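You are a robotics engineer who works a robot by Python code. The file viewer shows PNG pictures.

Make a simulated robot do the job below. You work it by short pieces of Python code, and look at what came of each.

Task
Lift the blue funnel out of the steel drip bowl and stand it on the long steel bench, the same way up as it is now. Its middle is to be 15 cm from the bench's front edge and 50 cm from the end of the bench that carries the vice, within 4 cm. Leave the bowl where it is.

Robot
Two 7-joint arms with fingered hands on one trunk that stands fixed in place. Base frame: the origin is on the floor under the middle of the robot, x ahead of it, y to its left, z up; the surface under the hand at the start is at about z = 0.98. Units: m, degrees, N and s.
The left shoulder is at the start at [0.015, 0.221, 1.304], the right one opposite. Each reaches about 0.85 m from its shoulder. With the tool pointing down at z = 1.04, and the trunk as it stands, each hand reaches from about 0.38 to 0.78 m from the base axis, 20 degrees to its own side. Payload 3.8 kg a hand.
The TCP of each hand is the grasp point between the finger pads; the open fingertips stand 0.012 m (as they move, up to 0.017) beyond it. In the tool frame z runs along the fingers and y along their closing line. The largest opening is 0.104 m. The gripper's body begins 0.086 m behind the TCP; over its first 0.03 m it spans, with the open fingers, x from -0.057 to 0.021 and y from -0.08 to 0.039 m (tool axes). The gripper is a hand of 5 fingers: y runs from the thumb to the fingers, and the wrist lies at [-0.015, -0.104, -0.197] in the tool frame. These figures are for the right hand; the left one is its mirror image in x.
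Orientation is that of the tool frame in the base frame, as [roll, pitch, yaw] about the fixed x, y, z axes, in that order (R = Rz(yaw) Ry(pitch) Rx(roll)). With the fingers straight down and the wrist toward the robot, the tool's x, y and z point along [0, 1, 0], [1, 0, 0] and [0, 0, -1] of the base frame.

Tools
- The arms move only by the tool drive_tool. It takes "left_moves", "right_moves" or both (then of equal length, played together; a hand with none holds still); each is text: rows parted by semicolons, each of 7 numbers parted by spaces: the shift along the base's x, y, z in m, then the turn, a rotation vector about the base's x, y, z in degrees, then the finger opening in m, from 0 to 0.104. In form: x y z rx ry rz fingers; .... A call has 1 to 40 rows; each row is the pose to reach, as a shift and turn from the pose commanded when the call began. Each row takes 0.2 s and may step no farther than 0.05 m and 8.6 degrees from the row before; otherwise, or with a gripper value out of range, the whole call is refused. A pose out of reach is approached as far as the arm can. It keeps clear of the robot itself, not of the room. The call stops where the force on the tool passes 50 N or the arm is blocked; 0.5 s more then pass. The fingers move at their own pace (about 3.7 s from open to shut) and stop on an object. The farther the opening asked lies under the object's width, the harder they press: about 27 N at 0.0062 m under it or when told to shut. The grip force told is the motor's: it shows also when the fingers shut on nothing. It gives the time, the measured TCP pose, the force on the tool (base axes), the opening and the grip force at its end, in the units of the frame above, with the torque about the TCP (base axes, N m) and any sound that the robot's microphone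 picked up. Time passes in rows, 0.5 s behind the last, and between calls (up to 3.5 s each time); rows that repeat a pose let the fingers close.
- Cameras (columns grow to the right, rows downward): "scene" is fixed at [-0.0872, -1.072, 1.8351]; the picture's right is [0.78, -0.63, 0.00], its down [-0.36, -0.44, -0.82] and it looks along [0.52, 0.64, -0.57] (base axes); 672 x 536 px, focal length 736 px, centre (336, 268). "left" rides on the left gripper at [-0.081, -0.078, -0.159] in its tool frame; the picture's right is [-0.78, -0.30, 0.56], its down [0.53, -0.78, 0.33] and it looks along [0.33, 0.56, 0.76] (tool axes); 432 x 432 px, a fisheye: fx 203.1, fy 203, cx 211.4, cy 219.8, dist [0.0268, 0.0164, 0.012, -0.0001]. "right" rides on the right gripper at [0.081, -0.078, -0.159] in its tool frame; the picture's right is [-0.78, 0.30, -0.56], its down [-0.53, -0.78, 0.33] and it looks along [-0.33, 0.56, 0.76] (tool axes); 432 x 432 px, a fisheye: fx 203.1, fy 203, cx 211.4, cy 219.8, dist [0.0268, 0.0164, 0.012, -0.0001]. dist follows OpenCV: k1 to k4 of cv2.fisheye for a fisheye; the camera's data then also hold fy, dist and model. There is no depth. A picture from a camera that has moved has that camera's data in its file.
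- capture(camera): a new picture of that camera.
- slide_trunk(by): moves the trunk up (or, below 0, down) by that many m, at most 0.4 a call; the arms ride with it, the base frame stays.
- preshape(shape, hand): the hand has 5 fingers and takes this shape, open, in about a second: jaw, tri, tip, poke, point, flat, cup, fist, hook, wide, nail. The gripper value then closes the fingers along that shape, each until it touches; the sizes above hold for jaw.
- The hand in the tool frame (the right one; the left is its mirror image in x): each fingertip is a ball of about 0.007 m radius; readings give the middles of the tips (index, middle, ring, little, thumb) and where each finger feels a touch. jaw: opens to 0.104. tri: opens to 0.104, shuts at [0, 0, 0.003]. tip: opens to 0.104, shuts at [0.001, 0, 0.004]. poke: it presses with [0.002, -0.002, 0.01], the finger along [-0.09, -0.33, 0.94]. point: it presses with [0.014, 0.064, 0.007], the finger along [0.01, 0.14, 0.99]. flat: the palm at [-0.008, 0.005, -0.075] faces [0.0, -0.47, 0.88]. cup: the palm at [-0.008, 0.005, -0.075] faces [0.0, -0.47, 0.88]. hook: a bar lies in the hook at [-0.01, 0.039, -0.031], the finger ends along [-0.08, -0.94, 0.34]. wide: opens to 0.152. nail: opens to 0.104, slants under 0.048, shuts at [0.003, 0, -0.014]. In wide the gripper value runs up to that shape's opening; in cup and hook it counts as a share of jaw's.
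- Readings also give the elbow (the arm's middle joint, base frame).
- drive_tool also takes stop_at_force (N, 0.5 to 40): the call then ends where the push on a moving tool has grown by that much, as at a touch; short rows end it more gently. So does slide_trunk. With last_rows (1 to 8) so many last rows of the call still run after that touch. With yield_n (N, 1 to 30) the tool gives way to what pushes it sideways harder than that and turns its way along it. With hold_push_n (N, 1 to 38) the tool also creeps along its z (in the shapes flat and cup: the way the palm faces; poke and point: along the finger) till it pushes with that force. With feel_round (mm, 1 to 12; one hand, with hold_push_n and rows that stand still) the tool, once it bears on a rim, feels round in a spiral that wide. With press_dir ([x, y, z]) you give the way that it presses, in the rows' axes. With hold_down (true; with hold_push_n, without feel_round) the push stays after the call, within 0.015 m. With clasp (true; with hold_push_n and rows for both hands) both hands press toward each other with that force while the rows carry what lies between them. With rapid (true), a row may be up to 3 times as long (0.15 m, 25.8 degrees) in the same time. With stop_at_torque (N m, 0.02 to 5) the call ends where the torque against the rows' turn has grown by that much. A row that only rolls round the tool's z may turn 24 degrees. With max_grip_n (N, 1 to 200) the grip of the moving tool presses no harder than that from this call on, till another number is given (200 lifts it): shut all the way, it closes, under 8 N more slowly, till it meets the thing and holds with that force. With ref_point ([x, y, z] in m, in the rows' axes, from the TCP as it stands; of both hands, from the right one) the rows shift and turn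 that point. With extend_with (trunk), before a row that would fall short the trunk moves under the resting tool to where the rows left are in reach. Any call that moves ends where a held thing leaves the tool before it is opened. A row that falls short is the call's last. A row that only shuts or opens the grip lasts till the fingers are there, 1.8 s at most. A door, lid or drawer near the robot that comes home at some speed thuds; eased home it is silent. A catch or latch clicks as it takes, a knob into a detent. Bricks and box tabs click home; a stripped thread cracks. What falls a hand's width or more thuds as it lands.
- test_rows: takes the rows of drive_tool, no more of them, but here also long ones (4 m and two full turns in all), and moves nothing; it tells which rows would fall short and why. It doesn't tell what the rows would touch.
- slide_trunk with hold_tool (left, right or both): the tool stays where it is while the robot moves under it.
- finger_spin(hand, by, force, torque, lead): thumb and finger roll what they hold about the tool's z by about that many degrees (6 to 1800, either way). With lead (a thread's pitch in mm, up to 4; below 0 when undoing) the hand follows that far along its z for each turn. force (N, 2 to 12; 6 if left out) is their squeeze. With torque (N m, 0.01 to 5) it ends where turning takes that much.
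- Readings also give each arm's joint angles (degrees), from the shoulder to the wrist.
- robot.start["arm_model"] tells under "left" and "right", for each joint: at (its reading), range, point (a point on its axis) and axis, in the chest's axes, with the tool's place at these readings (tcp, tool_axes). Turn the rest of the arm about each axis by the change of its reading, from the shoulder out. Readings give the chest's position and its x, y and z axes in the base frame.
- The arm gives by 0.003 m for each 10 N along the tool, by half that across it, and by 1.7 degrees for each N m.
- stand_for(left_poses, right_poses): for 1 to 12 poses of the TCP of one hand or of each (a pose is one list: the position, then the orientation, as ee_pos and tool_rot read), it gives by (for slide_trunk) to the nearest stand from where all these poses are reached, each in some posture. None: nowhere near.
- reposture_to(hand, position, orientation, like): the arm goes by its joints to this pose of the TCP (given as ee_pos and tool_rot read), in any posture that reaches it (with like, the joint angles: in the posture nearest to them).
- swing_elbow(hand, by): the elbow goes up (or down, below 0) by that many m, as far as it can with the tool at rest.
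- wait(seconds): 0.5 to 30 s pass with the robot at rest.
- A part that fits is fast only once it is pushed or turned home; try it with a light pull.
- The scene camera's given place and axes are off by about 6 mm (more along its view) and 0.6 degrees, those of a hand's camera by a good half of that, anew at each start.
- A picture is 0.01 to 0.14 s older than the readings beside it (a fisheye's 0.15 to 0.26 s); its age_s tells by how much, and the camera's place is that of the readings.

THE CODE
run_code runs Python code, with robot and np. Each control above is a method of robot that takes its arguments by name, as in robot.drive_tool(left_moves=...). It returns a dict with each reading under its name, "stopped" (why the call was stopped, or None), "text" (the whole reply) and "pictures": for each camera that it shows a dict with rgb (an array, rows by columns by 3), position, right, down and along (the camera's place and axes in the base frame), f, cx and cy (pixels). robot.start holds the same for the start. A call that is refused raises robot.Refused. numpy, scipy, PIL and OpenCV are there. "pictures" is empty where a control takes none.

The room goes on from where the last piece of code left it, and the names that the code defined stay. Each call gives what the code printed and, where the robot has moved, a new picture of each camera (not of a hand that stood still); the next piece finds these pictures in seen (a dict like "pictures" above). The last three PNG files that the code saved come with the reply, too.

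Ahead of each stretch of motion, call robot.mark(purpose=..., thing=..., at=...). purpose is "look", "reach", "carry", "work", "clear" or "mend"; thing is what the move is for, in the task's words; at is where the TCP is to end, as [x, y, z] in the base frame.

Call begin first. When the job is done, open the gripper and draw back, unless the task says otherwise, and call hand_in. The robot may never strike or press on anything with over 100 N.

Request:
begin()

```text
The code runs in /workdir/runs/start0.
clock: 0.0
left_ee_pos: [0.4264, -0.0595, 1.3164]
left_tool_rot: [-180.0, 0.0, 90.1]
left_wrist_force: [-0.1, 0.6, 0.5]
left_ft_torque: [0.01, -0.04, 0.05]
left_grip_width: 0.1039
left_gripper_force: 0.0
left_shape: jaw
left_fingertips: [[-0.0062, 0.0577, 0.0031], [0.0103, 0.0591, 0.0034], [0.0285, 0.0608, -0.0003], [0.0424, 0.0572, -0.0187], [-0.0002, -0.0588, 0.0019]]
left_joint angles: [114.7, 15.4, -79.0, 97.0, -102.0, 98.8, -100.5]
left_elbow: [0.2771, 0.2685, 1.4252]
right_ee_pos: [0.3775, -0.4203, 1.2546]
right_tool_rot: [180.0, 0.0, 90.0]
right_wrist_force: [0.2, -0.1, -0.4]
right_ft_torque: [-0.01, -0.02, 0.02]
right_grip_width: 0.1036
right_gripper_force: 0.1
right_shape: jaw
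right_fingertips: [[0.0061, 0.0574, 0.0025], [-0.0107, 0.0595, 0.0043], [-0.028, 0.0587, 0.0008], [-0.0427, 0.0569, -0.0194], [0.0002, -0.0595, 0.0024]]
right_joint angles: [40.5, 121.1, -27.4, 119.0, 109.7, -55.8, 14.5]
right_elbow: [-0.0537, -0.4778, 1.4299]
trunk travel left (down, up): [-0.375, 0.082]
chest position: [-0.0246, -0.0007, 1.3047]
chest axes: [[0.9998, 0.0, -0.0191], [0.0, 1.0, 0.0001], [0.0191, -0.0001, 0.9998]]
at 0 s; pictures: scene, right, left
```

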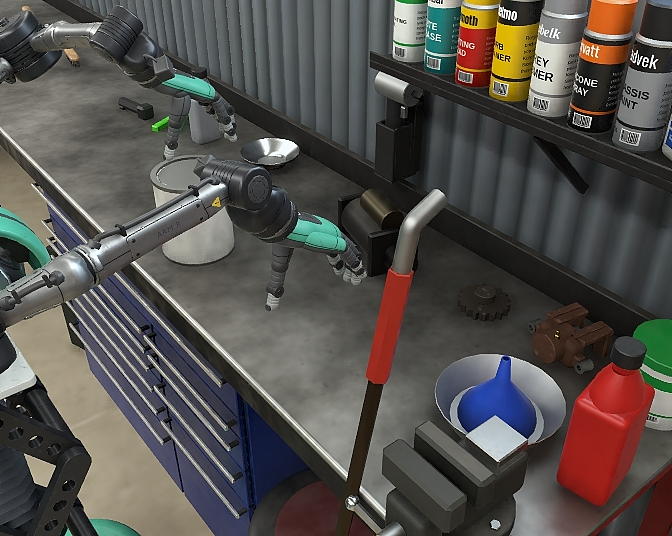

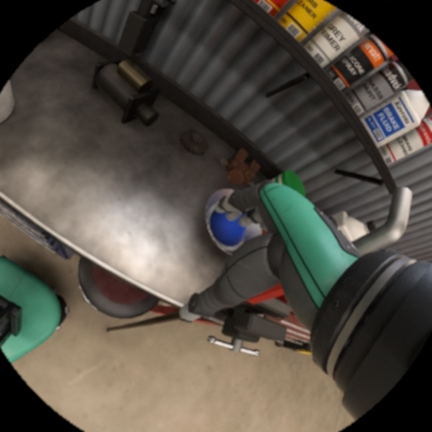

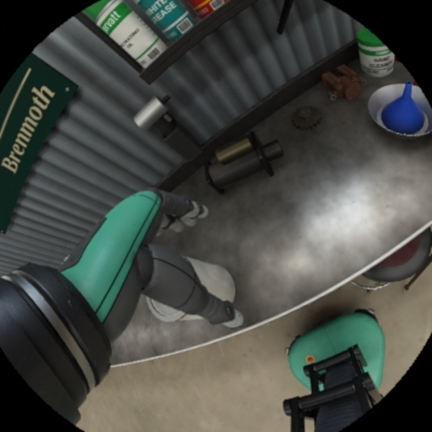

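```python
import cv2, json
from PIL import Image
S=robot.start
print(S.keys())
for k,v in S['pictures'].items():
    print(k,{a:b for a,b in v.items() if a!='rgb'})
print(S['arm_model'])
P0=S['pictures']
def crop(p,box,sc,name,grid=20):
    im=p['rgb'] if isinstance(p,dict) else p
    im=np.array(im).astype(np.uint8)
    x0,y0,x1,y1=box
    c=cv2.resize(im[y0:y1,x0:x1],None,fx=sc,fy=sc,interpolation=cv2.INTER_CUBIC)
    if grid:
      for x in range((x0+grid-1)//grid*grid,x1,grid):
        X=int((x-x0+.5)*sc); cv2.line(c,(X,0),(X,8),(255,255,0),1); cv2.putText(c,str(x),(X-10,20),0,0.35,(255,255,0))
      for y in range((y0+grid-1)//grid*grid,y1,grid):
        Y=int((y-y0+.5)*sc); cv2.line(c,(0,Y),(8,Y),(255,255,0),1); cv2.putText(c,str(y),(10,Y+4),0,0.35,(255,255,0))
        for x in range((x0+grid-1)//grid*grid,x1,grid):
            cv2.circle(c,(int((x-x0+.5)*sc),Y),1,(255,255,0),-1)
    Image.fromarray(c).save(name)
crop(P0['scene'],(372,280,672,536),4,'a.png')
crop(P0['right'],(140,130,432,400),4,'b.png')
crop(P0['left'],(260,0,432,300),4,'c.png')
```

```text
dict_keys(['stopped', 'text', 'clock', 'left_ee_pos', 'left_tool_rot', 'left_wrist_force', 'left_ft_torque', 'left_grip_width', 'left_gripper_force', 'left_shape', 'left_fingertips', 'left_joint angles', 'left_elbow', 'right_ee_pos', 'right_tool_rot', 'right_wrist_force', 'right_ft_torque', 'right_grip_width', 'right_gripper_force', 'right_shape', 'right_fingertips', 'right_joint angles', 'right_elbow', 'trunk travel left (down, up)', 'chest position', 'chest axes', 'pictures', 'arm_model'])
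scene {'position': array([-0.0872, -1.072 ,  1.8351]), 'right': array([ 0.7782, -0.6281,  0.    ]), 'down': array([-0.3553, -0.4402, -0.8246]), 'along': array([ 0.5179,  0.6417, -0.5657]), 'f': 736.3, 'cx': 336.0, 'cy': 268.0, 'age_s': 0.082}
right {'position': array([ 0.2991, -0.3404,  1.4144]), 'right': array([ 0.2958, -0.7766,  0.5563]), 'down': array([-0.777 , -0.5344, -0.3328]), 'along': array([ 0.5557, -0.3338, -0.7614]), 'f': 203.1, 'cx': 211.4, 'cy': 219.8, 'fy': 203.0, 'dist': array([ 0.0268,  0.0164,  0.012 , -0.0001]), 'model': 'fisheye', 'age_s': 0.205}
left {'position': array([ 0.3493, -0.1415,  1.4736]), 'right': array([-0.2968, -0.7758, -0.5569]), 'down': array([-0.7768,  0.5354, -0.3317]), 'along': array([ 0.5555,  0.3342, -0.7615]), 'f': 203.1, 'cx': 211.4, 'cy': 219.8, 'fy': 203.0, 'dist': array([ 0.0268,  0.0164,  0.012 , -0.0001]), 'model': 'fisheye', 'age_s': 0.222}
{'left': {'at': [114.72, 15.36, -78.97, 96.98, -102.03, 98.75, -100.52], 'range': [[-66.0, 170.0], [-23.0, 147.0], [-147.0, 147.0], [2.0, 144.0], [-164.0, 164.0], [-115.0, 115.0], [-172.0, 172.0]], 'point': [[0.0398, 0.1522, 0.0002], [0.0398, 0.2213, 0.0002], [0.1166, 0.2445, 0.0356], [0.3002, 0.2706, 0.1264], [0.3316, 0.173, 0.1635], [0.3424, -0.0437, 0.2151], [0.3763, -0.0437, 0.1719]], 'axis': [[0.0, -1.0, 0.0001], [-0.4183, 0.0001, 0.9083], [-0.8759, -0.2649, -0.4033], [0.4566, -0.1846, -0.8703], [-0.0484, 0.9716, -0.2315], [0.7737, 0.1831, 0.6065], [-0.6169, 0.0001, 0.787]], 'slides': [False, False, False, False, False, False, False], 'tcp': [0.4506, -0.0587, 0.0199], 'tool_axes': [[-0.0002, 1.0, -0.0003], [0.9998, 0.0002, 0.0191], [0.0191, -0.0003, -0.9998]]}, 'right': {'at': [40.45, 121.09, -27.41, 118.96, 109.66, -55.77, 14.48], 'range': [[-66.0, 170.0], [-23.0, 147.0], [-147.0, 147.0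], [2.0, 144.0], [-164.0, 164.0], [-115.0, 115.0], [-172.0, 172.0]], 'point': [[0.0398, -0.1519, 0.0003], [0.0398, -0.2209, 0.0003], [0.0105, -0.296, 0.0347], [-0.0305, -0.478, 0.1232], [0.0767, -0.4819, 0.1427], [0.2946, -0.4358, 0.1542], [0.3286, -0.4358, 0.1109]], 'axis': [[0.0, -1.0, 0.0001], [-0.7609, -0.0001, -0.6489], [-0.3351, -0.8563, 0.393], [-0.143, 0.4586, 0.8771], [0.9771, 0.2066, 0.0513], [0.1966, -0.9682, 0.1547], [0.6171, -0.0004, -0.7869]], 'slides': [False, False, False, False, False, False, False], 'tcp': [0.4029, -0.4209, -0.041], 'tool_axes': [[0.0002, 1.0, -0.0003], [0.9998, -0.0002, 0.0192], [0.0192, -0.0003, -0.9998]]}}
at 0 s; pictures: a.png, b.png, c.png
```

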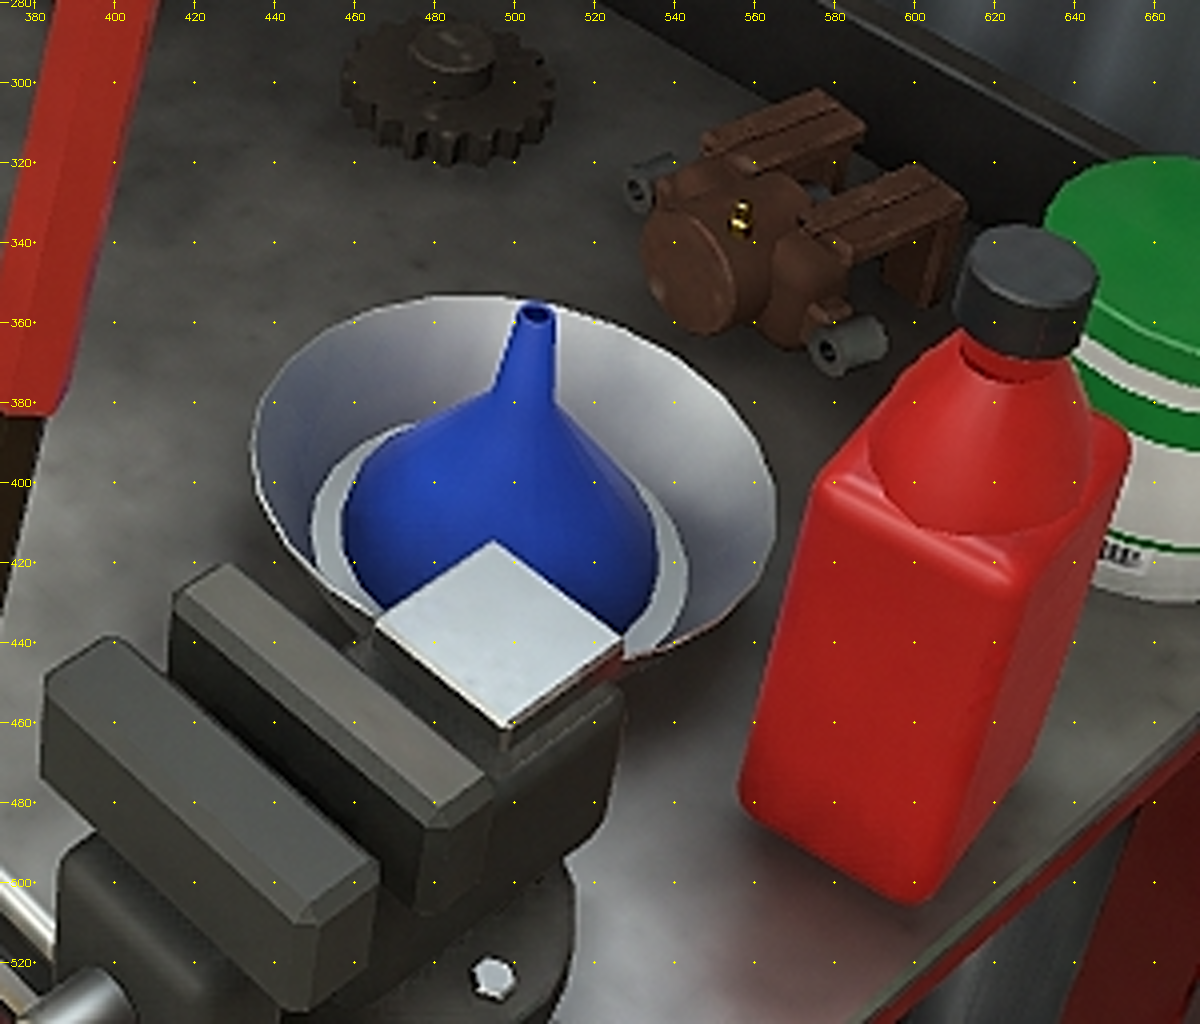

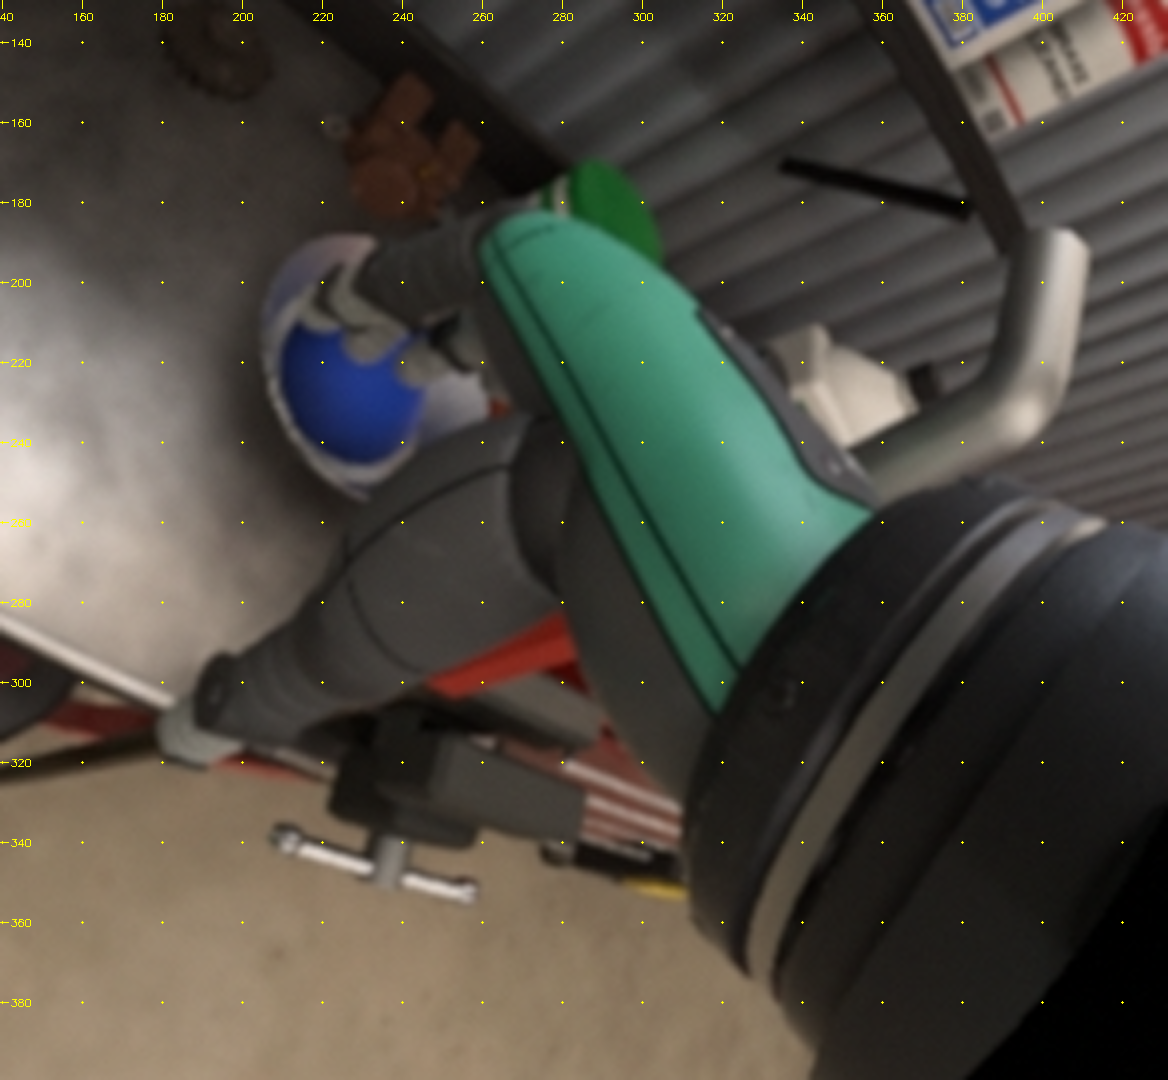

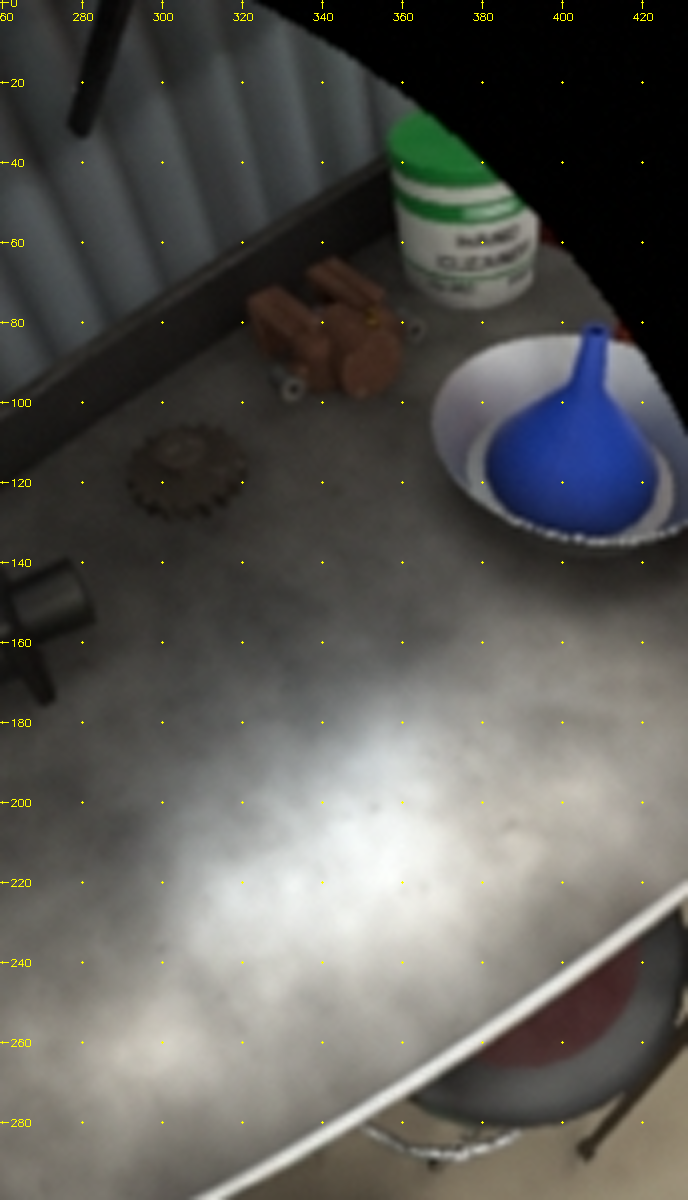

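```python
from scipy.spatial.transform import Rotation as Rot
from scipy.optimize import least_squares
def ray(p,u,v):
    if p.get('model')=='fisheye':
        x=(u-p['cx'])/p['f']; y=(v-p['cy'])/p['fy']; rd=np.hypot(x,y); k=p['dist']; t=rd
        for i in range(30):
            f=t*(1+k[0]*t**2+k[1]*t**4+k[2]*t**6+k[3]*t**8)-rd
            t-=f/(1+3*k[0]*t**2+5*k[1]*t**4+7*k[2]*t**6+9*k[3]*t**8)
        d=np.array([np.sin(t)*x/rd,np.sin(t)*y/rd,np.cos(t)])
    else:
        d=np.array([(u-p['cx'])/p['f'],(v-p['cy'])/p['f'],1])
    d=d[0]*p['right']+d[1]*p['down']+d[2]*p['along']
    return np.array(p['position']),d/np.linalg.norm(d)
def proj(p,X):
    X=np.asarray(X,float)-p['position']
    x=X@p['right'];y=X@p['down'];z=X@p['along']
    if p.get('model')=='fisheye':
        r=np.hypot(x,y);t=np.arctan2(r,z);k=p['dist']
        td=t*(1+k[0]*t**2+k[1]*t**4+k[2]*t**6+k[3]*t**8)
        return np.stack([p['cx']+p['f']*td*x/r,p['cy']+p['fy']*td*y/r],-1)
    return np.stack([p['cx']+p['f']*x/z,p['cy']+p['f']*y/z],-1)
def tri(*obs):
    A=np.zeros((3,3));b=np.zeros(3);rs=[ray(*o) for o in obs]
    for o,d in rs:
        M=np.eye(3)-np.outer(d,d);A+=M;b+=M@o
    X=np.linalg.solve(A,b)
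    return X.round(4),[round(float(np.linalg.norm(np.cross(X-o,d))),4) for o,d in rs]
def onz(p,u,v,z):
    o,d=ray(p,u,v);return (o+d*(z-o[2])/d[2]).round(4)
sc,R0,L0=P0['scene'],P0['right'],P0['left']
print('tip',tri((sc,505.3,357.8),(L0,408.3,82)))
print('nipple',tri((sc,556.5,333),(L0,352.5,79),(R0,246,172)))
print('gear',tri((sc,484.5,291),(L0,305.5,112)))
print('pin',tri((sc,530.7,326.7),(L0,332,96.5),(R0,223,161)))
print('pin2',tri((sc,578.3,367),(L0,363,81.8)))
print('lever bend',tri((sc,410,226),(R0,394,233)))
print('lever end',tri((sc,439,198),(R0,402,191)))
print('vice ball',tri((sc,352,503),(R0,211,339)))
print('green',tri((sc,662,340),(L0,369,34)))
def topview(p,z,xr=(0.1,1.0),yr=(-1.0,0.3),s=0.0015):
    xs=np.arange(xr[1],xr[0],-s);ys=np.arange(yr[1],yr[0],-s)
    X,Y=np.meshgrid(xs,ys,indexing='ij')
    uv=proj(p,np.stack([X,Y,np.full_like(X,z)],-1)).astype(np.float32)
    im=cv2.remap(np.array(p['rgb']).astype(np.uint8),uv[...,0],uv[...,1],cv2.INTER_CUBIC)
    for x in np.arange(np.ceil(xr[0]*10)/10,xr[1],0.1):
        r=int((xr[1]-x)/s);cv2.putText(im,'%.1f'%x,(0,r),0,0.4,(255,255,0))
        for y in np.arange(np.ceil(yr[0]*10)/10,yr[1],0.1):
            c=int((yr[1]-y)/s);cv2.circle(im,(c,r),1,(255,255,0),-1);cv2.putText(im,'%.1f'%y,(c-10,10),0,0.4,(255,255,0))
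    return im
for n,p in P0.items(): Image.fromarray(topview(p,0.98)).save(n+'_top.png')
```

```text
tip (array([ 0.6296, -0.5838,  1.1005]), [0.0027, 0.0027])
nipple (array([ 0.8044, -0.557 ,  1.0413]), [0.002, 0.0039, 0.0018])
gear (array([ 0.834 , -0.3735,  1.0076]), [0.005, 0.005])
pin (array([ 0.834 , -0.4872,  0.9955]), [0.0023, 0.0024, 0.0003])
pin2 (array([ 0.8089, -0.6076,  0.9979]), [0.0018, 0.0018])
lever bend (array([ 0.4389, -0.5568,  1.3925]), [0.0001, 0.0001])
lever end (array([ 0.4869, -0.5542,  1.4145]), [0.0026, 0.0026])
vice ball (array([ 0.3173, -0.6029,  1.0378]), [0.0008, 0.0008])
green (array([ 0.8591, -0.7065,  1.1022]), [0.0048, 0.0048])
at 0 s; pictures: scene_top.png, right_top.png, left_top.png
```

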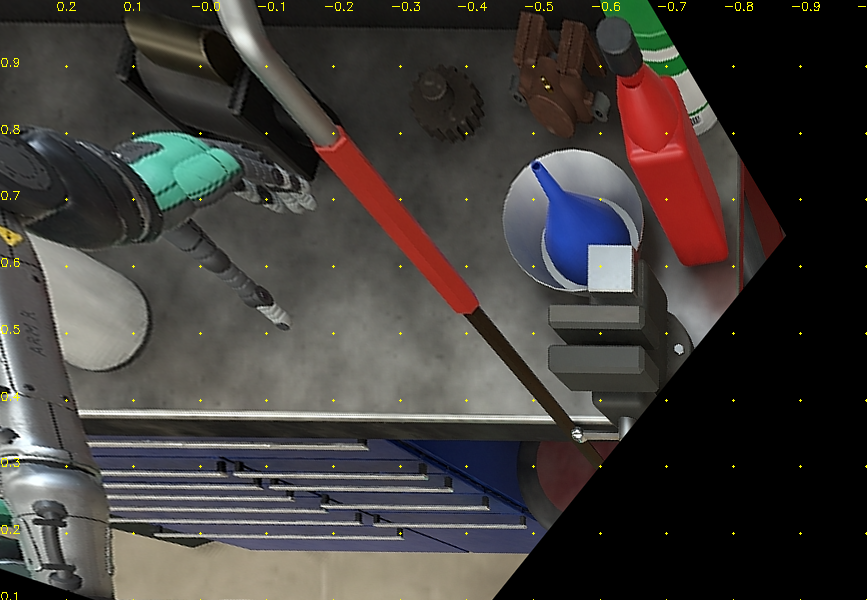

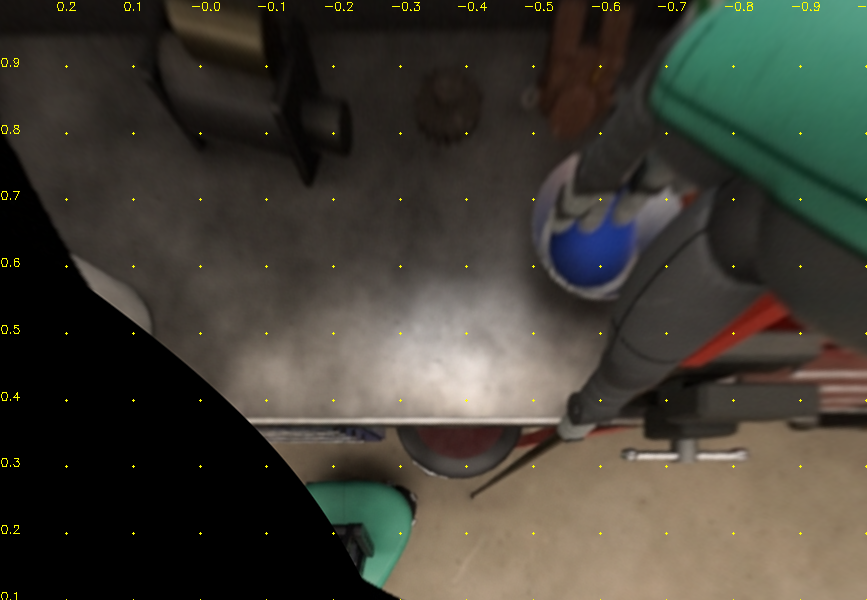

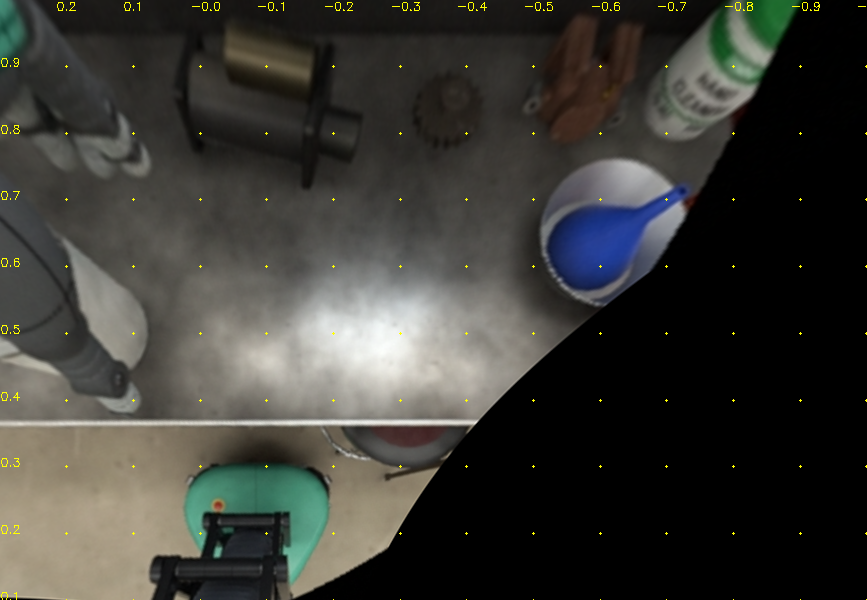

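```python
crop(sc,(240,170,480,536),3,'a.png')
crop(R0,(40,220,300,380),4,'b.png')
crop(sc,(560,420,672,536),8,'c.png',10)
print('foot',tri((R0,107,330),(L0,406,287.5)))
```

```text
foot (array([ 0.1543, -0.5586, -0.0098]), [0.0001, 0.0001])
at 0 s; pictures: a.png, b.png, c.png
```

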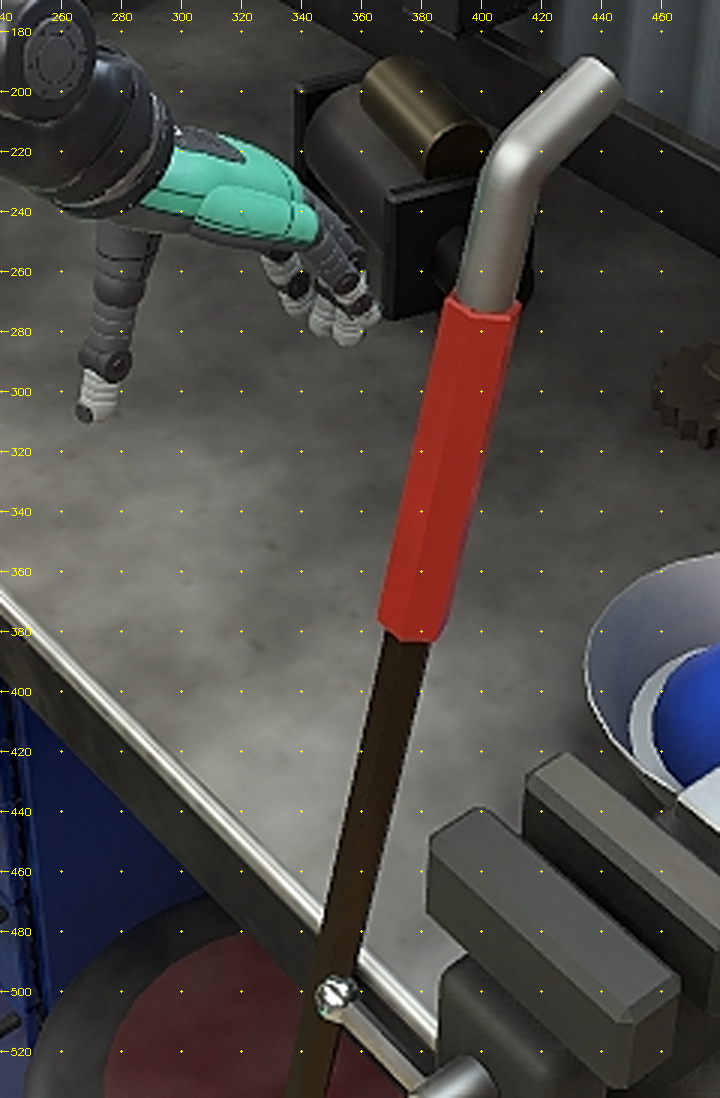

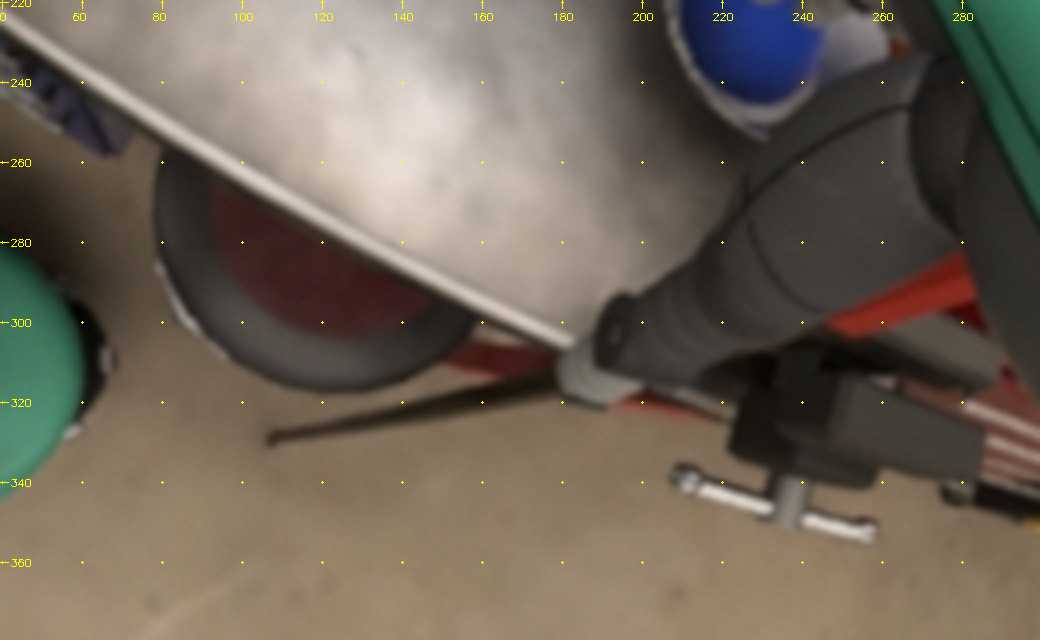

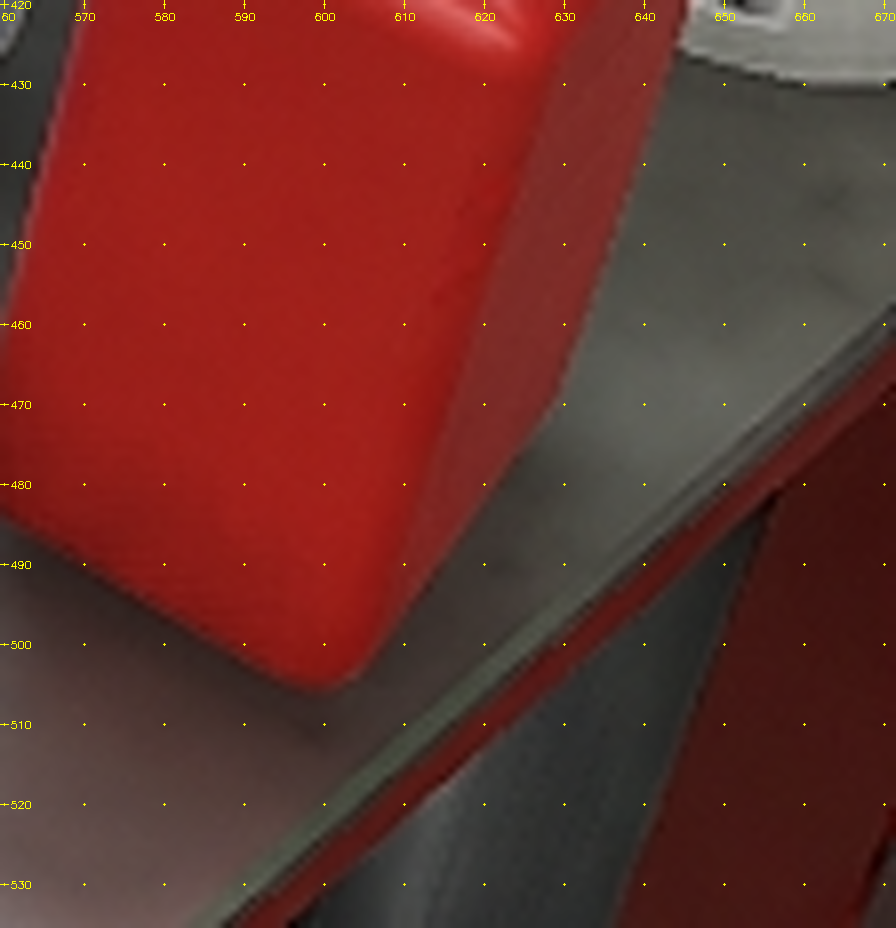

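```python
def Rm(rpy): return Rot.from_euler('xyz',rpy,degrees=True).as_matrix()
def tips(r,h='right'): return np.array(r[h+'_ee_pos'])+np.array(r[h+'_fingertips'])@Rm(r[h+'_tool_rot']).T
def over(p,pts,box,s,name,col=(255,0,255)):
    crop(p,box,s,name)
    c=np.array(Image.open(name))
    for u,v in proj(p,np.array(pts)):
        cv2.circle(c,(int((u-box[0]+.5)*s),int((v-box[1]+.5)*s)),2,col,-1)
    Image.fromarray(c).save(name)
print(proj(sc,tips(S)),proj(sc,tips(S,'left')))
over(sc,np.vstack([tips(S),tips(S,'left')]),(150,100,390,320),5,'a.png')
def circ(c,r,n=40):
    t=np.linspace(0,2*np.pi,n,endpoint=False);return np.array(c)+r*np.stack([np.cos(t),np.sin(t),0*t],1)
fx,fy=0.6296,-0.5838
def funnel(fx,fy,dz=0,bowl=True):
    L=[circ([fx,fy,1.1005+dz],0.006,10),circ([fx,fy,1.06+dz],0.011,10),circ([fx,fy,0.985+dz],0.06)]
    if bowl: L.append(circ([fx,fy,1.03],0.097))
    return np.vstack(L)
over(sc,funnel(fx,fy),(420,340,580,460),6,'b.png')
over(L0,funnel(fx,fy),(350,70,432,150),10,'c.png')
for u,v in [(587,535),(620,505),(650,477),(671,458)]: print('end',onz(sc,u,v,0.98))
for u,v in [(240,372),(300,434),(380,519)]: print('front',onz(sc,u,v,0.98))
for u,v in [(60,240),(120,277),(180,307)]: print('frontR',onz(R0,u,v,0.98))
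print('screw',onz(R0,236,347,1.038))
def ony(p,u,v,y):
    o,d=ray(p,u,v);return (o+d*(y-o[1])/d[1]).round(4)
print('anvil',ony(sc,497,438,-0.68),'jaw',ony(sc,455,452,-0.68),'cap',ony(sc,628,346,-0.75))
```

```text
[[331.05491334 272.08811817]
 [339.86467444 278.03125467]
 [347.4581193  281.85761677]
 [353.60791488 274.98167279]
 [263.64643218 306.22100515]] [[224.36705715 139.57877831]
 [219.90848114 136.33254947]
 [214.94413648 130.60749143]
 [207.84686823 118.50817557]
 [160.07557753 156.96988028]]
end [ 0.5599 -0.807   0.98  ]
end [ 0.6368 -0.8068  0.98  ]
end [ 0.7135 -0.8059  0.98  ]
end [ 0.7699 -0.8058  0.98  ]
front [ 0.3719 -0.2429  0.98  ]
front [ 0.3676 -0.4199  0.98  ]
front [ 0.3604 -0.6134  0.98  ]
frontR [ 0.3648 -0.2403  0.98  ]
frontR [ 0.3642 -0.3848  0.98  ]
frontR [ 0.364 -0.535  0.98 ]
screw [ 0.3158 -0.6763  1.038 ]
anvil [ 0.5027 -0.68    1.0991] jaw [ 0.4184 -0.68    1.1318] cap [ 0.647  -0.75    1.2273]
at 0 s; pictures: a.png, b.png, c.png
```

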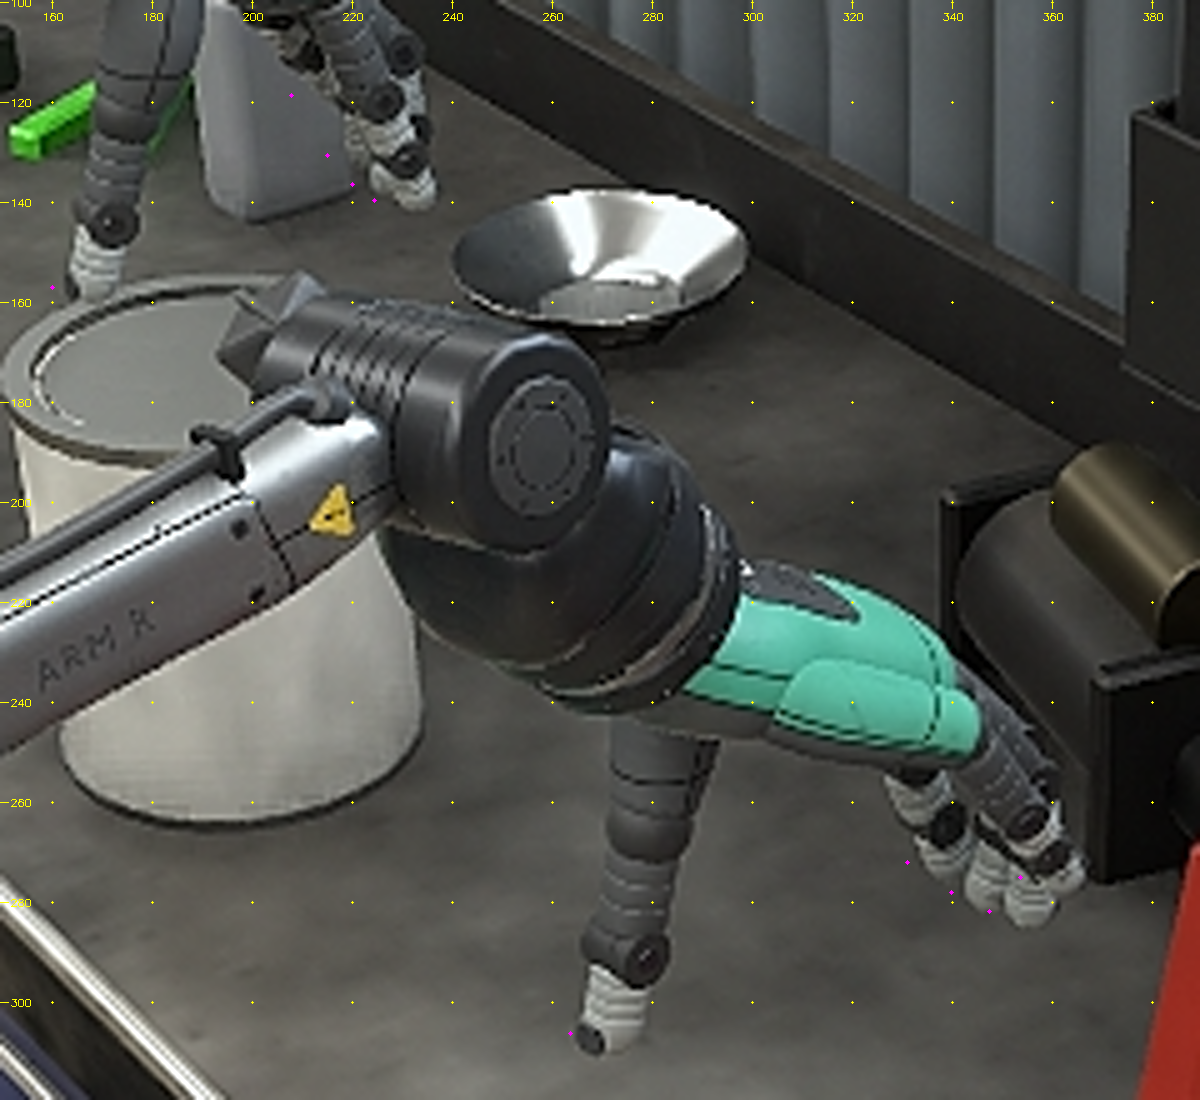

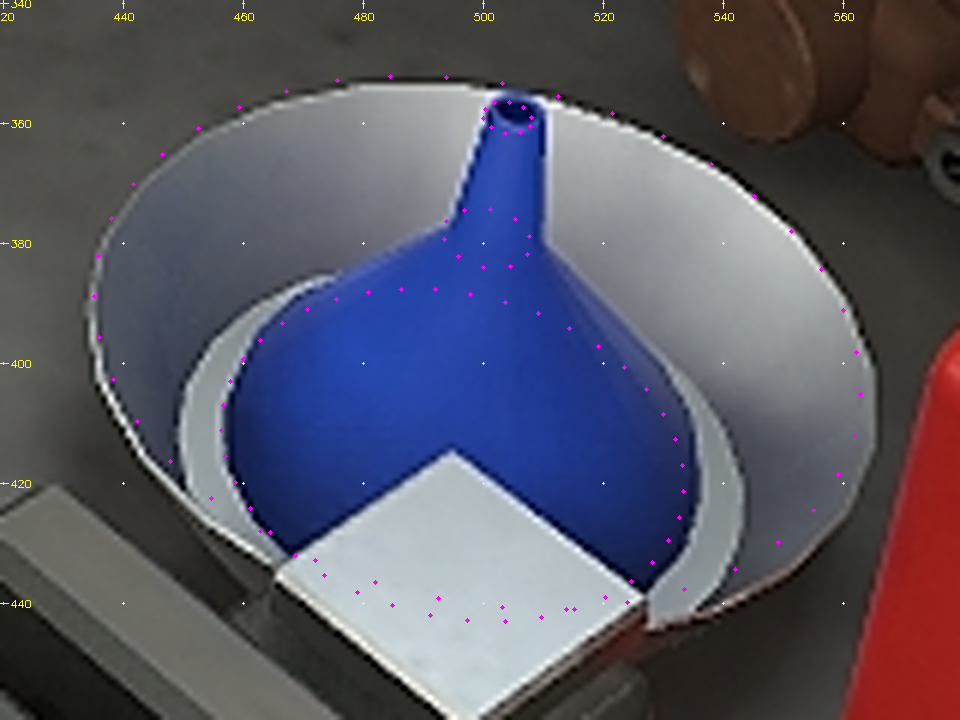

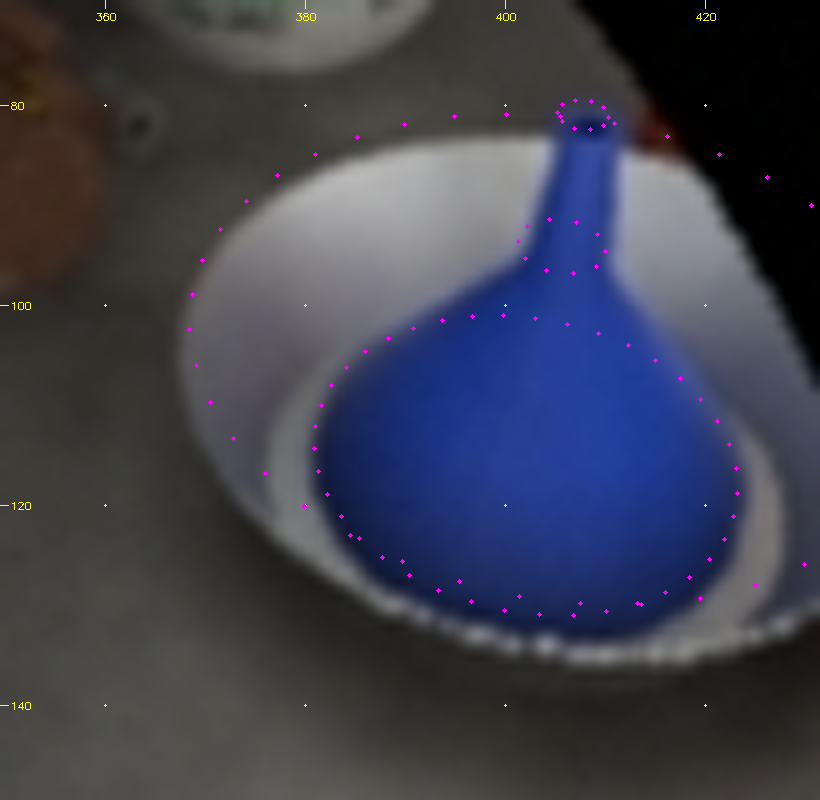

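```python
AM=S['arm_model']['right']
q0=np.array(AM['at']);rng=np.array(AM['range']);PT=np.array(AM['point']);AX=np.array(AM['axis']);AX/=np.linalg.norm(AX,axis=1)[:,None]
CP=np.array(S['chest position']);CR=np.array(S['chest axes']).T
def fk(q,CP=CP,CR=CR):
    R=np.eye(3);t=np.zeros(3);pts=[]
    for i in range(7):
        pts.append(R@PT[i]+t)
        Ri=Rot.from_rotvec(AX[i]*np.radians(q[i]-q0[i])).as_matrix()
        t=t+R@(PT[i]-Ri@PT[i]);R=R@Ri
    p=R@np.array(AM['tcp'])+t;T=R@np.array(AM['tool_axes']).T
    return CP+CR@p,CR@T,CP+np.array(pts)@CR.T
print(fk(q0))
def ori(yaw,a,b=0):
    # yaw as read; a: lean about the closing line (index side up); b: lean about tool x
    return Rm([180,0,yaw])@Rot.from_euler('y',a,degrees=True).as_matrix()@Rot.from_euler('x',b,degrees=True).as_matrix()
print(ori(0,30).round(2))
bar=np.vstack([np.linspace([0.33,-0.557,0.86],[0.439,-0.557,1.392],50),np.linspace([0.439,-0.557,1.392],[0.49,-0.555,1.416],8)])
def segd(a,b,P=bar):
    t=np.clip((P-a)@(b-a)/((b-a)@(b-a)),0,1);return np.linalg.norm(P-a-t[:,None]*(b-a),axis=1).min()
def ik(p,R,qi,elb=None,w=0.02):
    def f(q):
        P,T,J=fk(q);e=[(P-p),0.3*Rot.from_matrix(T@R.T).as_rotvec(),1e-5*(q-qi)]
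        if elb is not None:e.append(w*(J[3]-elb))
        return np.concatenate(e)
    s=least_squares(f,np.clip(qi,rng[:,0]+.1,rng[:,1]-.1),bounds=(rng[:,0],rng[:,1]))
    return s.x,np.linalg.norm(s.fun[:6])
from scipy.spatial.transform import Slerp
G=np.array([0.627,-0.582,1.078])
p0=np.array(S['right_ee_pos']);T0=Rm(S['right_tool_rot'])
for yaw in (30,15,0,-15,-30):
  for a in (0,15,25,35,45):
    R=ori(yaw,a);sl=Slerp([0,1],Rot.from_matrix([T0,R]));q=q0.copy();mc=9
    for s in np.linspace(0,1,9)[1:]:
        q,e=ik(p0+(G-p0)*s,sl(s).as_matrix(),q);J=fk(q)[2];mc=min(mc,segd(J[3],J[5]))
    print(yaw,a,'err %.3f'%e,q.round(0),'el',J[3].round(2),'wr',J[5].round(3),'fore %.3f min %.3f hand %.3f'%(segd(J[3],J[5]),mc,segd(J[5],G)))
```

```text
(array([ 0.37743632, -0.4215959 ,  1.25597072]), array([[ 1.94230000e-04,  9.99966760e-01,  9.99800000e-05],
       [ 1.00000003e+00, -2.01920000e-04, -2.00020000e-04],
       [-2.03760000e-04,  9.99600000e-05, -9.99966790e-01]]), array([[ 0.01519777, -0.15260003,  1.30422457],
       [ 0.01519777, -0.22160003,  1.30421767],
       [-0.01343933, -0.29670347,  1.33916291],
       [-0.05274078, -0.47871232,  1.42841011],
       [ 0.05481023, -0.48261427,  1.4458583 ],
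       [ 0.2728863 , -0.43651542,  1.45319872],
       [ 0.30605247, -0.43651109,  1.40925798]]))
[[ 0.87  0.    0.5 ]
 [ 0.   -1.   -0.  ]
 [ 0.5   0.   -0.87]]
30 0 err 0.014 [-66. 147.   8.  44. 124. -42.  61.] el [ 0.25 -0.38  1.37] wr [ 0.547 -0.494  1.277] fore 0.105 min 0.086 hand 0.143
30 15 err 0.000 [-65. 135.  24.  49. 109. -35.  68.] el [ 0.22 -0.42  1.36] wr [ 0.518 -0.524  1.265] fore 0.063 min 0.057 hand 0.108
30 25 err 0.000 [-62. 129.  23.  56. 106. -26.  74.] el [ 0.2  -0.44  1.37] wr [ 0.491 -0.54   1.25 ] fore 0.040 min 0.037 hand 0.081
30 35 err 0.000 [ 46.  58. -26.  61.  48. -49.  63.] el [ 0.15 -0.46  1.2 ] wr [ 0.466 -0.554  1.231] fore 0.020 min 0.019 hand 0.059
30 45 err 0.000 [ 40.  62. -29.  63.  58. -37.  68.] el [ 0.13 -0.47  1.21] wr [ 0.445 -0.567  1.207] fore 0.003 min 0.003 hand 0.044
15 0 err 0.028 [-66. 147.  12.  44. 114. -52.  79.] el [ 0.26 -0.38  1.37] wr [ 0.554 -0.477  1.279] fore 0.118 min 0.102 hand 0.157
15 15 err 0.000 [-66. 141.  17.  47. 109. -41.  87.] el [ 0.24 -0.4   1.37] wr [ 0.537 -0.498  1.265] fore 0.094 min 0.081 hand 0.135
15 25 err 0.000 [-62. 133.  22.  58.  90. -35. 103.] el [ 0.21 -0.43  1.37] wr [ 0.506 -0.506  1.25 ] fore 0.072 min 0.067 hand 0.107
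15 35 err 0.000 [ 45.  55. -26.  66.  30. -58.  87.] el [ 0.16 -0.45  1.19] wr [ 0.479 -0.514  1.231] fore 0.056 min 0.053 hand 0.084
15 45 err 0.000 [ 39.  61. -28.  71.  32. -46.  99.] el [ 0.13 -0.47  1.2 ] wr [ 0.455 -0.52   1.207] fore 0.045 min 0.043 hand 0.065
0 0 err 0.046 [-66. 147.  15.  45. 110. -60.  93.] el [ 0.26 -0.37  1.37] wr [ 0.558 -0.466  1.283] fore 0.127 min 0.116 hand 0.166
0 15 err 0.010 [-66. 147.  11.  47. 112. -49. 103.] el [ 0.25 -0.38  1.37] wr [ 0.55  -0.475  1.266] fore 0.119 min 0.101 hand 0.157
0 25 err 0.000 [-65. 137.  24.  55.  88. -46. 119.] el [ 0.23 -0.41  1.37] wr [ 0.53  -0.478  1.25 ] fore 0.102 min 0.093 hand 0.142
0 35 err 0.000 [ 48.  50. -29.  65.  17. -69. 103.] el [ 0.18 -0.44  1.19] wr [ 0.502 -0.478  1.231] fore 0.091 min 0.085 hand 0.123
0 45 err 0.000 [ 42.  57. -31.  72.  17. -60. 117.] el [ 0.15 -0.46  1.19] wr [ 0.477 -0.478  1.207] fore 0.084 min 0.080 hand 0.109
-15 0 err 0.066 [-66. 147.  17.  44. 110. -68. 105.] el [ 0.26 -0.37  1.38] wr [ 0.562 -0.46   1.288] fore 0.131 min 0.127 hand 0.171
-15 15 err 0.030 [-66. 147.  15.  47. 107. -59. 117.] el [ 0.26 -0.37  1.37] wr [ 0.556 -0.458  1.271] fore 0.131 min 0.120 hand 0.171
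-15 25 err 0.009 [-66. 147.  14.  50. 101. -52. 129.] el [ 0.26 -0.37  1.37] wr [ 0.551 -0.455  1.253] fore 0.133 min 0.116 hand 0.171
-15 35 err 0.000 [ 55.  44. -33.  59.   8. -79. 116.] el [ 0.21 -0.41  1.19] wr [ 0.533 -0.449  1.231] fore 0.122 min 0.112 hand 0.165
-15 45 err 0.000 [ 49.  50. -35.  67.   7. -73. 128.] el [ 0.18 -0.43  1.19] wr [ 0.509 -0.442  1.207] fore 0.118 min 0.111 hand 0.156
-30 0 err 0.087 [-66. 147.  18.  44. 113. -75. 116.] el [ 0.26 -0.37  1.38] wr [ 0.563 -0.46   1.294] fore 0.131 min 0.131 hand 0.171
-30 15 err 0.052 [-66. 147.  18.  47. 106. -68. 129.] el [ 0.26 -0.37  1.38] wr [ 0.561 -0.449  1.276] fore 0.138 min 0.136 hand 0.179
-30 25 err 0.033 [-66. 147.  17.  51.  99. -63. 140.] el [ 0.26 -0.37  1.38] wr [ 0.557 -0.44   1.259] fore 0.144 min 0.135 hand 0.184
-30 35 err 0.000 [ 64.  36. -37.  44.   1. -85. 126.] el [ 0.25 -0.38  1.21] wr [ 0.571 -0.429  1.231] fore 0.152 min 0.132 hand 0.203
-30 45 err 0.000 [ 57.  41. -38.  55.  -1. -83. 137.] el [ 0.22 -0.4   1.19] wr [ 0.549 -0.416  1.207] fore 0.149 min 0.136 hand 0.197
at 0 s; pictures: none, as the robot has not moved
```

```python
def bez(Ps,s):
    Ps=[np.array(p,float) for p in Ps]
    while len(Ps)>1: Ps=[a+(b-a)*s for a,b in zip(Ps,Ps[1:])]
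    return Ps[0]
def path(Ps,Ra,Rb,wa,wb,n,ease=True):
    sl=Slerp([0,1],Rot.from_matrix([Ra,Rb]));out=[]
    for t in np.linspace(0,1,n+1)[1:]:
        s=0.5*t+0.5*(3*t*t-2*t**3) if ease else t
        s=min(s,1.0)
        out.append((bez(Ps,s),sl(s).as_matrix(),wa+(wb-wa)*s))
    return out
def rows(pl,pc,Rc):
    return '; '.join(' '.join('%.4f'%v for v in [*(p-pc),*Rot.from_matrix(R@Rc.T).as_rotvec(degrees=True),w]) for p,R,w in pl)
SH=fk(q0)[2][1];J0=fk(q0)[2];L1=np.linalg.norm(J0[3]-J0[1]);L2=np.linalg.norm(J0[5]-J0[3])
def clear(p,R,w):
    W=p+R@np.array([-0.015,-0.104,-0.197]);d=np.linalg.norm(W-SH);u=(W-SH)/d
    a=(L1**2-L2**2+d*d)/(2*d);r=np.sqrt(max(L1**2-a*a,0));e1=np.cross(u,[0,0,1]);e1/=np.linalg.norm(e1);e2=np.cross(u,e1)
    fa=min(segd(SH+a*u+r*(np.cos(t)*e1+np.sin(t)*e2),W) for t in np.linspace(0,6.28,24))
    B=(bar-p)@R;lo=np.array([-0.058,-0.08,-0.129]);hi=np.array([0.024,max(0.045,0.022+w/2),0.017])
    hb=np.linalg.norm(B-np.clip(B,lo,hi),axis=1).min()
    wr=segd(W,p+R@np.array([-0.015,-0.045,-0.12]))
    return np.round([d,fa-0.06,wr-0.075,hb-0.015],3),W.round(3)
RG=ori(-15,35)
PRE=G-0.055*RG[:,2]+np.array([0,0,0.015])
pl=path([p0,[0.50,-0.37,1.235],[0.585,-0.44,1.19],PRE],T0,RG,0.104,0.06,18)
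for x in pl: print(x[0].round(3),*clear(*x))
print(robot.test_rows(right_moves=rows(pl+[(G,RG,0.06),(G+[0,0,0.08],RG,0.06)],p0,T0))['text'])
```

```text
[ 0.389 -0.416  1.253] [0.365 0.152 0.082 0.063] [ 0.281 -0.427  1.448]
[ 0.404 -0.411  1.25 ] [0.365 0.149 0.081 0.063] [ 0.29  -0.418  1.442]
[ 0.42  -0.407  1.246] [0.366 0.147 0.08  0.061] [ 0.301 -0.408  1.436]
[ 0.438 -0.405  1.242] [0.368 0.145 0.079 0.06 ] [ 0.314 -0.399  1.428]
[ 0.457 -0.404  1.237] [0.373 0.143 0.079 0.06 ] [ 0.328 -0.389  1.419]
[ 0.476 -0.406  1.231] [0.379 0.141 0.078 0.059] [ 0.342 -0.381  1.408]
[ 0.494 -0.41   1.224] [0.387 0.138 0.077 0.057] [ 0.358 -0.375  1.398]
[ 0.512 -0.418  1.217] [0.397 0.134 0.076 0.054] [ 0.374 -0.371  1.386]
[ 0.529 -0.428  1.208] [0.41  0.127 0.075 0.051] [ 0.391 -0.369  1.374]
[ 0.544 -0.441  1.2  ] [0.423 0.12  0.072 0.048] [ 0.407 -0.37   1.362]
[ 0.557 -0.456  1.191] [0.438 0.111 0.069 0.046] [ 0.424 -0.374  1.35 ]
[ 0.568 -0.473  1.182] [0.454 0.102 0.066 0.045] [ 0.439 -0.38   1.339]
[ 0.577 -0.491  1.173] [0.47  0.092 0.063 0.045] [ 0.454 -0.388  1.328]
[ 0.584 -0.51   1.164] [0.485 0.082 0.06  0.045] [ 0.467 -0.398  1.318]
[ 0.589 -0.528  1.156] [0.5   0.072 0.058 0.047] [ 0.479 -0.409  1.31 ]
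[ 0.593 -0.546  1.149] [0.513 0.063 0.057 0.049] [ 0.488 -0.421  1.302]
[ 0.595 -0.561  1.143] [0.525 0.055 0.055 0.052] [ 0.496 -0.432  1.296]
[ 0.597 -0.574  1.138] [0.535 0.049 0.054 0.055] [ 0.502 -0.441  1.291]
every row is in reach
right fingertips at the last pose, as now bent (base frame): [[0.619, -0.641, 1.16], [0.605, -0.638, 1.15], [0.59, -0.634, 1.143], [0.568, -0.626, 1.15], [0.644, -0.526, 1.158]]
at 0 s; pictures: scene
```

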